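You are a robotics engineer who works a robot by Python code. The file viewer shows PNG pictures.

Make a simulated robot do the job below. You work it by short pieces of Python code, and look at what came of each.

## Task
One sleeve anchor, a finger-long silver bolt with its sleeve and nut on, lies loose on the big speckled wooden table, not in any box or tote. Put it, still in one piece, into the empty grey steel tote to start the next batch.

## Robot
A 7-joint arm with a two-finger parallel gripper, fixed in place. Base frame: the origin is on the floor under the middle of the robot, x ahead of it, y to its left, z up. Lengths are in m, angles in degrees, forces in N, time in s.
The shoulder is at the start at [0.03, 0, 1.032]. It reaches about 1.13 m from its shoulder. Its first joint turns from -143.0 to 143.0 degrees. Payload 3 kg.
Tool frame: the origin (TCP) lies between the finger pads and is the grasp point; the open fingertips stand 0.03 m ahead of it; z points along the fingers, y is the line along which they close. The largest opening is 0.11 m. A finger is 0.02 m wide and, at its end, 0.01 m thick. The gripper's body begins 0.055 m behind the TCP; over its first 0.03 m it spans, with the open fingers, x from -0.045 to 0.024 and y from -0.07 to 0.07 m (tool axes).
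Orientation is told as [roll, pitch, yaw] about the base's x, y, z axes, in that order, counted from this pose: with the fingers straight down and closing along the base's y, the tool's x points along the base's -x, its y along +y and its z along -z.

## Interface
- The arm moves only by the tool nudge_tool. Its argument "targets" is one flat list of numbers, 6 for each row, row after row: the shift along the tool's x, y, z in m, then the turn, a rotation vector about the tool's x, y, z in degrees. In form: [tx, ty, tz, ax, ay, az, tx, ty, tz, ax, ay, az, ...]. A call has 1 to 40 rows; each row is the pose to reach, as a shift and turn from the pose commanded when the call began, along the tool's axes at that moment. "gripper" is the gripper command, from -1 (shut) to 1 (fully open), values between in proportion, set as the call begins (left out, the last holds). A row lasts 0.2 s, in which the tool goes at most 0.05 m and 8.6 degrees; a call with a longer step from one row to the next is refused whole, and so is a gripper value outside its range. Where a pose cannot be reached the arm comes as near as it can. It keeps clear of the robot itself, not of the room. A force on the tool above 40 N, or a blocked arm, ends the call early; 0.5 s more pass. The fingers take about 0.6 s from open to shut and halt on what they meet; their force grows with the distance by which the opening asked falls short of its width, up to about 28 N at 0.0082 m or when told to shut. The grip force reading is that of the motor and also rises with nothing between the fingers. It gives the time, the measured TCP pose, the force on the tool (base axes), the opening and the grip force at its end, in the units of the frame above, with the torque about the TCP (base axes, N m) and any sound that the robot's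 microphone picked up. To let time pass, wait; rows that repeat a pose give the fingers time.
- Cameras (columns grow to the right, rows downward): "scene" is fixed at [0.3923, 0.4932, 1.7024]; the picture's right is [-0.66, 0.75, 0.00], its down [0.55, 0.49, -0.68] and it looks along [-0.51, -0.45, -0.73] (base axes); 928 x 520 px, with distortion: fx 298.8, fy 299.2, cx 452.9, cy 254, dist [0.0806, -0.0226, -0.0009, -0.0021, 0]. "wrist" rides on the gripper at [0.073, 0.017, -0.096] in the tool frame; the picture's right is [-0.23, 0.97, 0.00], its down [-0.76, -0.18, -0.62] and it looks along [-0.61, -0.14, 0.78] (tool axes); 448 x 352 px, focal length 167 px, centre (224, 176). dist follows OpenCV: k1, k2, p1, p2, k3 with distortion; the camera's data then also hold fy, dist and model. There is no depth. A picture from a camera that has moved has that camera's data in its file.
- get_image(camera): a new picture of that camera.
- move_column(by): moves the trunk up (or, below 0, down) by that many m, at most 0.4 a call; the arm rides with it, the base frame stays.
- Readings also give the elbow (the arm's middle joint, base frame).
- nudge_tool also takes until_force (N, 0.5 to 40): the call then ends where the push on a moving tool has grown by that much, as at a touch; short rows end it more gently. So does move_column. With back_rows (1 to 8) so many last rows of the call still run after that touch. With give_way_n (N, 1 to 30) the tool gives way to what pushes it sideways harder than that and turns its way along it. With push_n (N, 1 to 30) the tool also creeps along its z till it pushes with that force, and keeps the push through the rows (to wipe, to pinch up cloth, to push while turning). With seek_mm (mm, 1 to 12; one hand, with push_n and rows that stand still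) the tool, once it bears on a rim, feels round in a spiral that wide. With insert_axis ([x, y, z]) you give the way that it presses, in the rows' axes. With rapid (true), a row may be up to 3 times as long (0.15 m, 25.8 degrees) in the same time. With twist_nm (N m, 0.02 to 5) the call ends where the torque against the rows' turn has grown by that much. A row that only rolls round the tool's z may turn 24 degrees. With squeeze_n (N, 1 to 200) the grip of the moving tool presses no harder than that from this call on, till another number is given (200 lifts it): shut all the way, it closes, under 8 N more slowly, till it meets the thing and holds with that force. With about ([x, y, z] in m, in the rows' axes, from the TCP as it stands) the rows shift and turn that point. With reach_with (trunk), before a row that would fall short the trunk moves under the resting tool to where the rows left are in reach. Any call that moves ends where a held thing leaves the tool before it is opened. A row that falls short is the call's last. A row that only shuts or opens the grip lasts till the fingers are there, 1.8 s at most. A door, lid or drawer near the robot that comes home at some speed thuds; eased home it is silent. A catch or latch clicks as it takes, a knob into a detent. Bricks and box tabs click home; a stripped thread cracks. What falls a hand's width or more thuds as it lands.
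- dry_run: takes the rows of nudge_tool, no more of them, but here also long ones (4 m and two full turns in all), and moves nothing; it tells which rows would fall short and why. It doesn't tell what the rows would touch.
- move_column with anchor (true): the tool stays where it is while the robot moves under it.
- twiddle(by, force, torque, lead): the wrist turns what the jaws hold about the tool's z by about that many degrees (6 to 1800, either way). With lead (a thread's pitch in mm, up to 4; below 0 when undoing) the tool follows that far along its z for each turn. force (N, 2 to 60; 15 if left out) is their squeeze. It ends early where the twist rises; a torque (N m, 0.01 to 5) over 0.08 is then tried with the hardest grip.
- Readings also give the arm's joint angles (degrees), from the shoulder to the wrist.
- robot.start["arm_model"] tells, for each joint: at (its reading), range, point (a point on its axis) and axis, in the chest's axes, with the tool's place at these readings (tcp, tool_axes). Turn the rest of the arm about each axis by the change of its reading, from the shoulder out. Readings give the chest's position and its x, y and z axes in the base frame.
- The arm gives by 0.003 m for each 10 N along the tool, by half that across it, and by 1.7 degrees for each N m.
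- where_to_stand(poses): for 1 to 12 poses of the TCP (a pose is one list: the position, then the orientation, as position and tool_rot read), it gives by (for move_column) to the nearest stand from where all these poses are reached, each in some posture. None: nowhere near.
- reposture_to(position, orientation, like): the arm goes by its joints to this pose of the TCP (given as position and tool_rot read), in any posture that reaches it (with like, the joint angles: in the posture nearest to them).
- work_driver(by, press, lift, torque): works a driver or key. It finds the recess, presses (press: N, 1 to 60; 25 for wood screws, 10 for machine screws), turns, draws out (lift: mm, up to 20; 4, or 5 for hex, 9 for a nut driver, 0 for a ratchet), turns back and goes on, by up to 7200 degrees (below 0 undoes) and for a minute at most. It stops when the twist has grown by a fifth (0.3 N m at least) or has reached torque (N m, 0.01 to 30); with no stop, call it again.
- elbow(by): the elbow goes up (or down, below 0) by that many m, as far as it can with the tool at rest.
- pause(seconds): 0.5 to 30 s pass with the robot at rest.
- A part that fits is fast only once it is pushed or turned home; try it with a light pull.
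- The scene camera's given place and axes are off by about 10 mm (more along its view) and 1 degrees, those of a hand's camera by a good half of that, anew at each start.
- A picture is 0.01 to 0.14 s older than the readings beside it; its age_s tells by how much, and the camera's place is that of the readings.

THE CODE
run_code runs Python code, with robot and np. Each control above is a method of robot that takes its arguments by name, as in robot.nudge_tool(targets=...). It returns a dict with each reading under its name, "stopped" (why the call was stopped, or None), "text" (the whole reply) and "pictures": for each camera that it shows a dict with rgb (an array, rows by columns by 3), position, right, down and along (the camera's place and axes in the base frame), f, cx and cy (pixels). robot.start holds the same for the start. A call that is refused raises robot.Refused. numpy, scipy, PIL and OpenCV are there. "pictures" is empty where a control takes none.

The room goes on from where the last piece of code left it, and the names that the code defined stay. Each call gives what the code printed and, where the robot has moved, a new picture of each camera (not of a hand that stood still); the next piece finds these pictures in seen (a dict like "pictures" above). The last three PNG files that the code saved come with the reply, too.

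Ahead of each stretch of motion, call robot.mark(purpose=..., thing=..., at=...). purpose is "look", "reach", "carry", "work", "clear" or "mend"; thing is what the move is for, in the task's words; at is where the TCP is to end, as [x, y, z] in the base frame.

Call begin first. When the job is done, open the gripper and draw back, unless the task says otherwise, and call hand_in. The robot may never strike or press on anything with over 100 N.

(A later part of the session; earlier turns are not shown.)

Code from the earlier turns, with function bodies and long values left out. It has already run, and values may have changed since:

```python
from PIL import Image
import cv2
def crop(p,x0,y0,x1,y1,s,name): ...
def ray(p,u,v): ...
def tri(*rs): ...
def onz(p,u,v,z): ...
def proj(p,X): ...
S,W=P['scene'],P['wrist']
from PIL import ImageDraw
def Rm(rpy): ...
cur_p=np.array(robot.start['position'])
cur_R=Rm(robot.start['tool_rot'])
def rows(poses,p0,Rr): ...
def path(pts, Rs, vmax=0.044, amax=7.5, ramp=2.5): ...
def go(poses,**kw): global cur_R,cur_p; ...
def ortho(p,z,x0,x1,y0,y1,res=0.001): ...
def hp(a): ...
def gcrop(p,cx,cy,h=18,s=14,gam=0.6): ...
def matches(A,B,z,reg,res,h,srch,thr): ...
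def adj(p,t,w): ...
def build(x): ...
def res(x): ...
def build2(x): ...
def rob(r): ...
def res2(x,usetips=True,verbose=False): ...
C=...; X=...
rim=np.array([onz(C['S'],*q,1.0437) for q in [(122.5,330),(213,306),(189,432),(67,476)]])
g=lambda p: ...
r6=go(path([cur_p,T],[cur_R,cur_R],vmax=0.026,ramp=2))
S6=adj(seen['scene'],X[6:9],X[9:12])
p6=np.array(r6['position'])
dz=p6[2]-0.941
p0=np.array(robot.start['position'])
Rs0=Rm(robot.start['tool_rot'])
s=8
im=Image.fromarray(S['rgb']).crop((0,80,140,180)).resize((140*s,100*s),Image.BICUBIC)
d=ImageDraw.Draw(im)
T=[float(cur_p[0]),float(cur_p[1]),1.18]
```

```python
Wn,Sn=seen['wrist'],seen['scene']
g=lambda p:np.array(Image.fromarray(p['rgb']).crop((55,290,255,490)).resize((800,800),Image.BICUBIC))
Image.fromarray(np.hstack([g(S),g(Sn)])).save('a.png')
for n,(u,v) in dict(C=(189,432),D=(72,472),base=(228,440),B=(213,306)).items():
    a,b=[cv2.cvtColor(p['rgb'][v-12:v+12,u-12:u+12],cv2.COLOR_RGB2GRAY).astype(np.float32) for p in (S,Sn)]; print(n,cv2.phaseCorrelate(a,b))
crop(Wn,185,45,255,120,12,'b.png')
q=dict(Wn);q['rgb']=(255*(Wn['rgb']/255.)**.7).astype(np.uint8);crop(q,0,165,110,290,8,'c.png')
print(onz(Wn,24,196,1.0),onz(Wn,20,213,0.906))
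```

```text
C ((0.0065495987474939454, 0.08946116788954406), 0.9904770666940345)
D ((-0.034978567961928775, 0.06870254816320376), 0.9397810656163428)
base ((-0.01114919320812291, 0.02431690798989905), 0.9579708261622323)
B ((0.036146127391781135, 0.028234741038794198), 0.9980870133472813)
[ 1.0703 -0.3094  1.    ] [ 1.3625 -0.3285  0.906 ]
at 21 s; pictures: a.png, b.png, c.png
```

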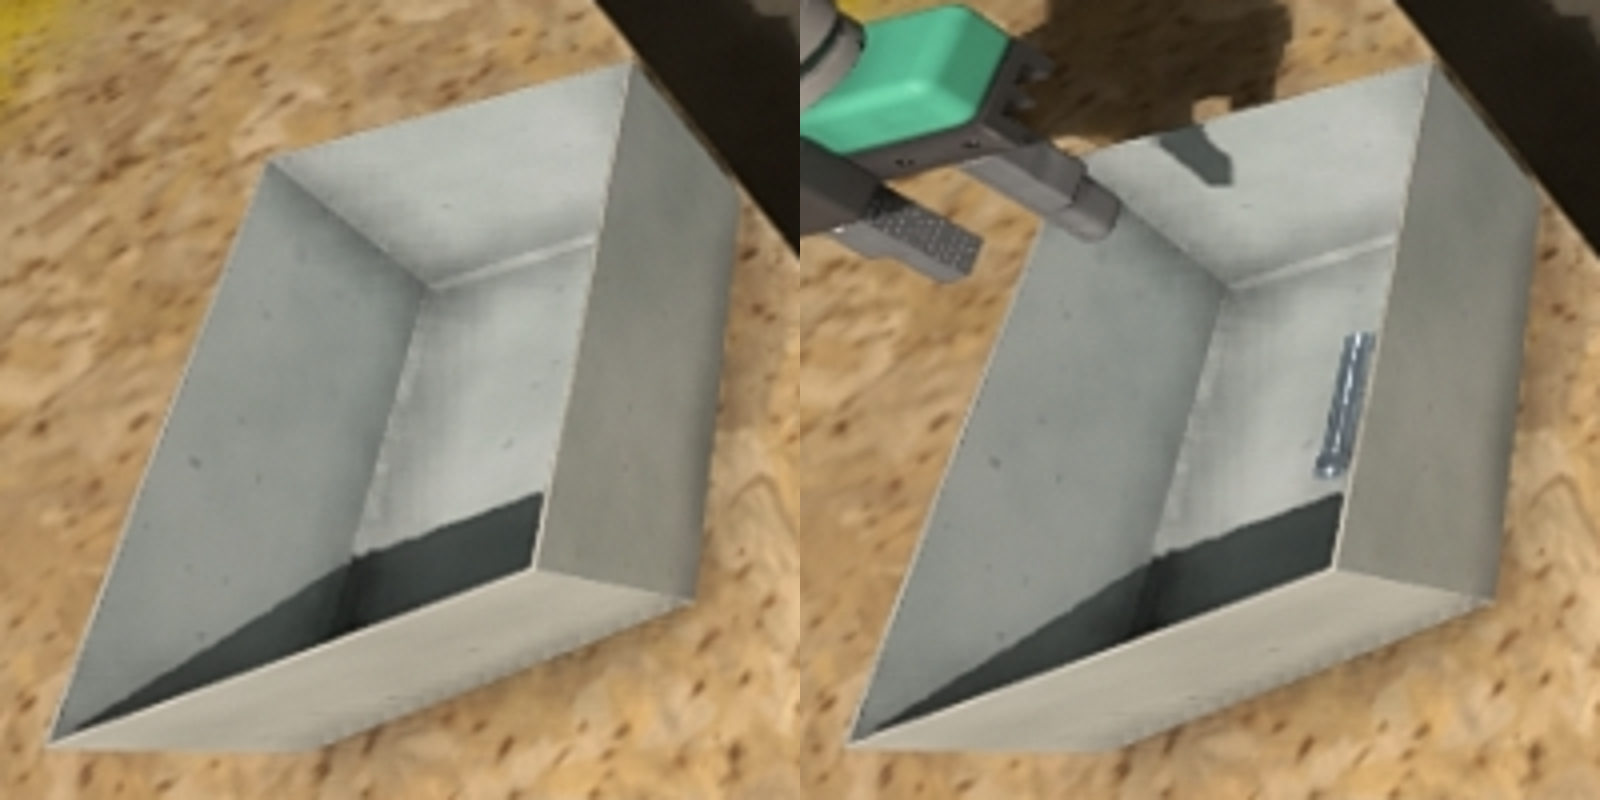

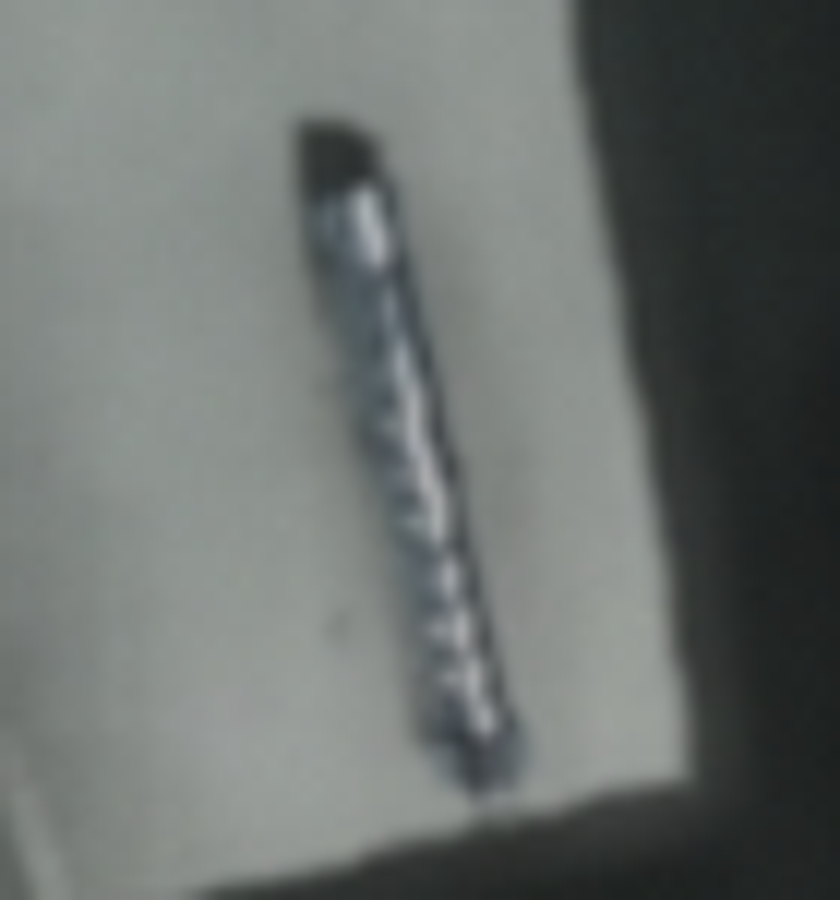

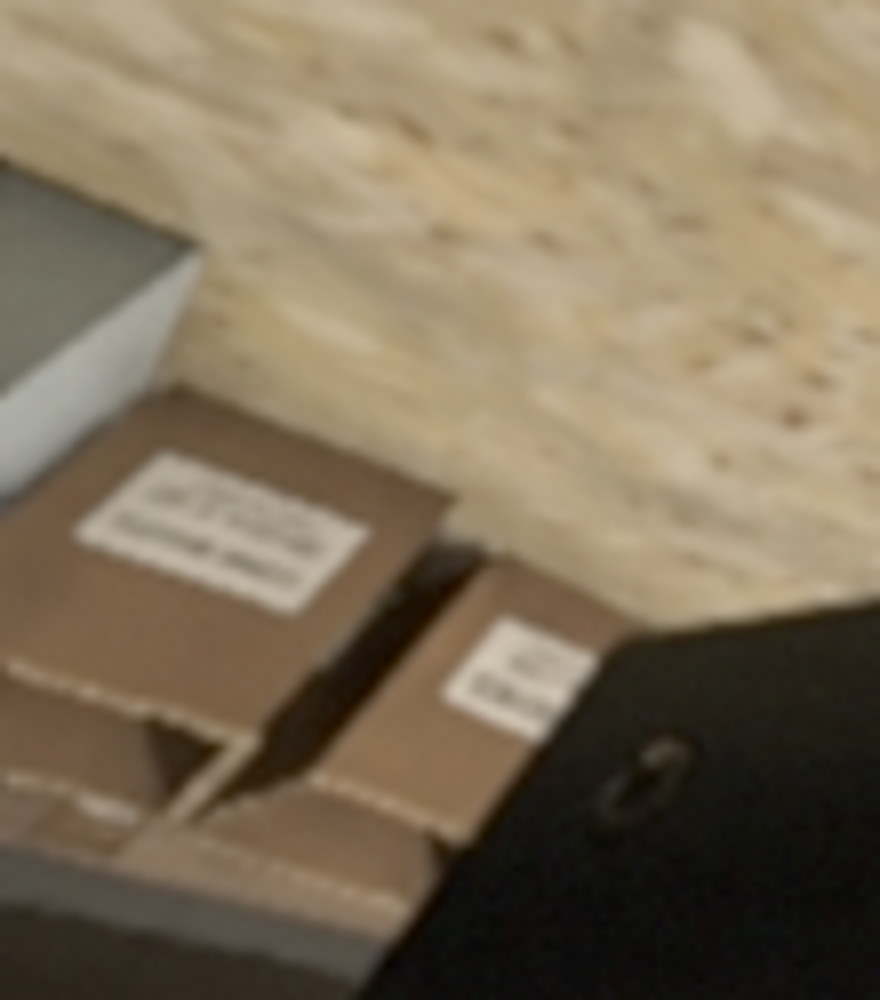

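Request:
hand_in()

```text
Handed in.
```

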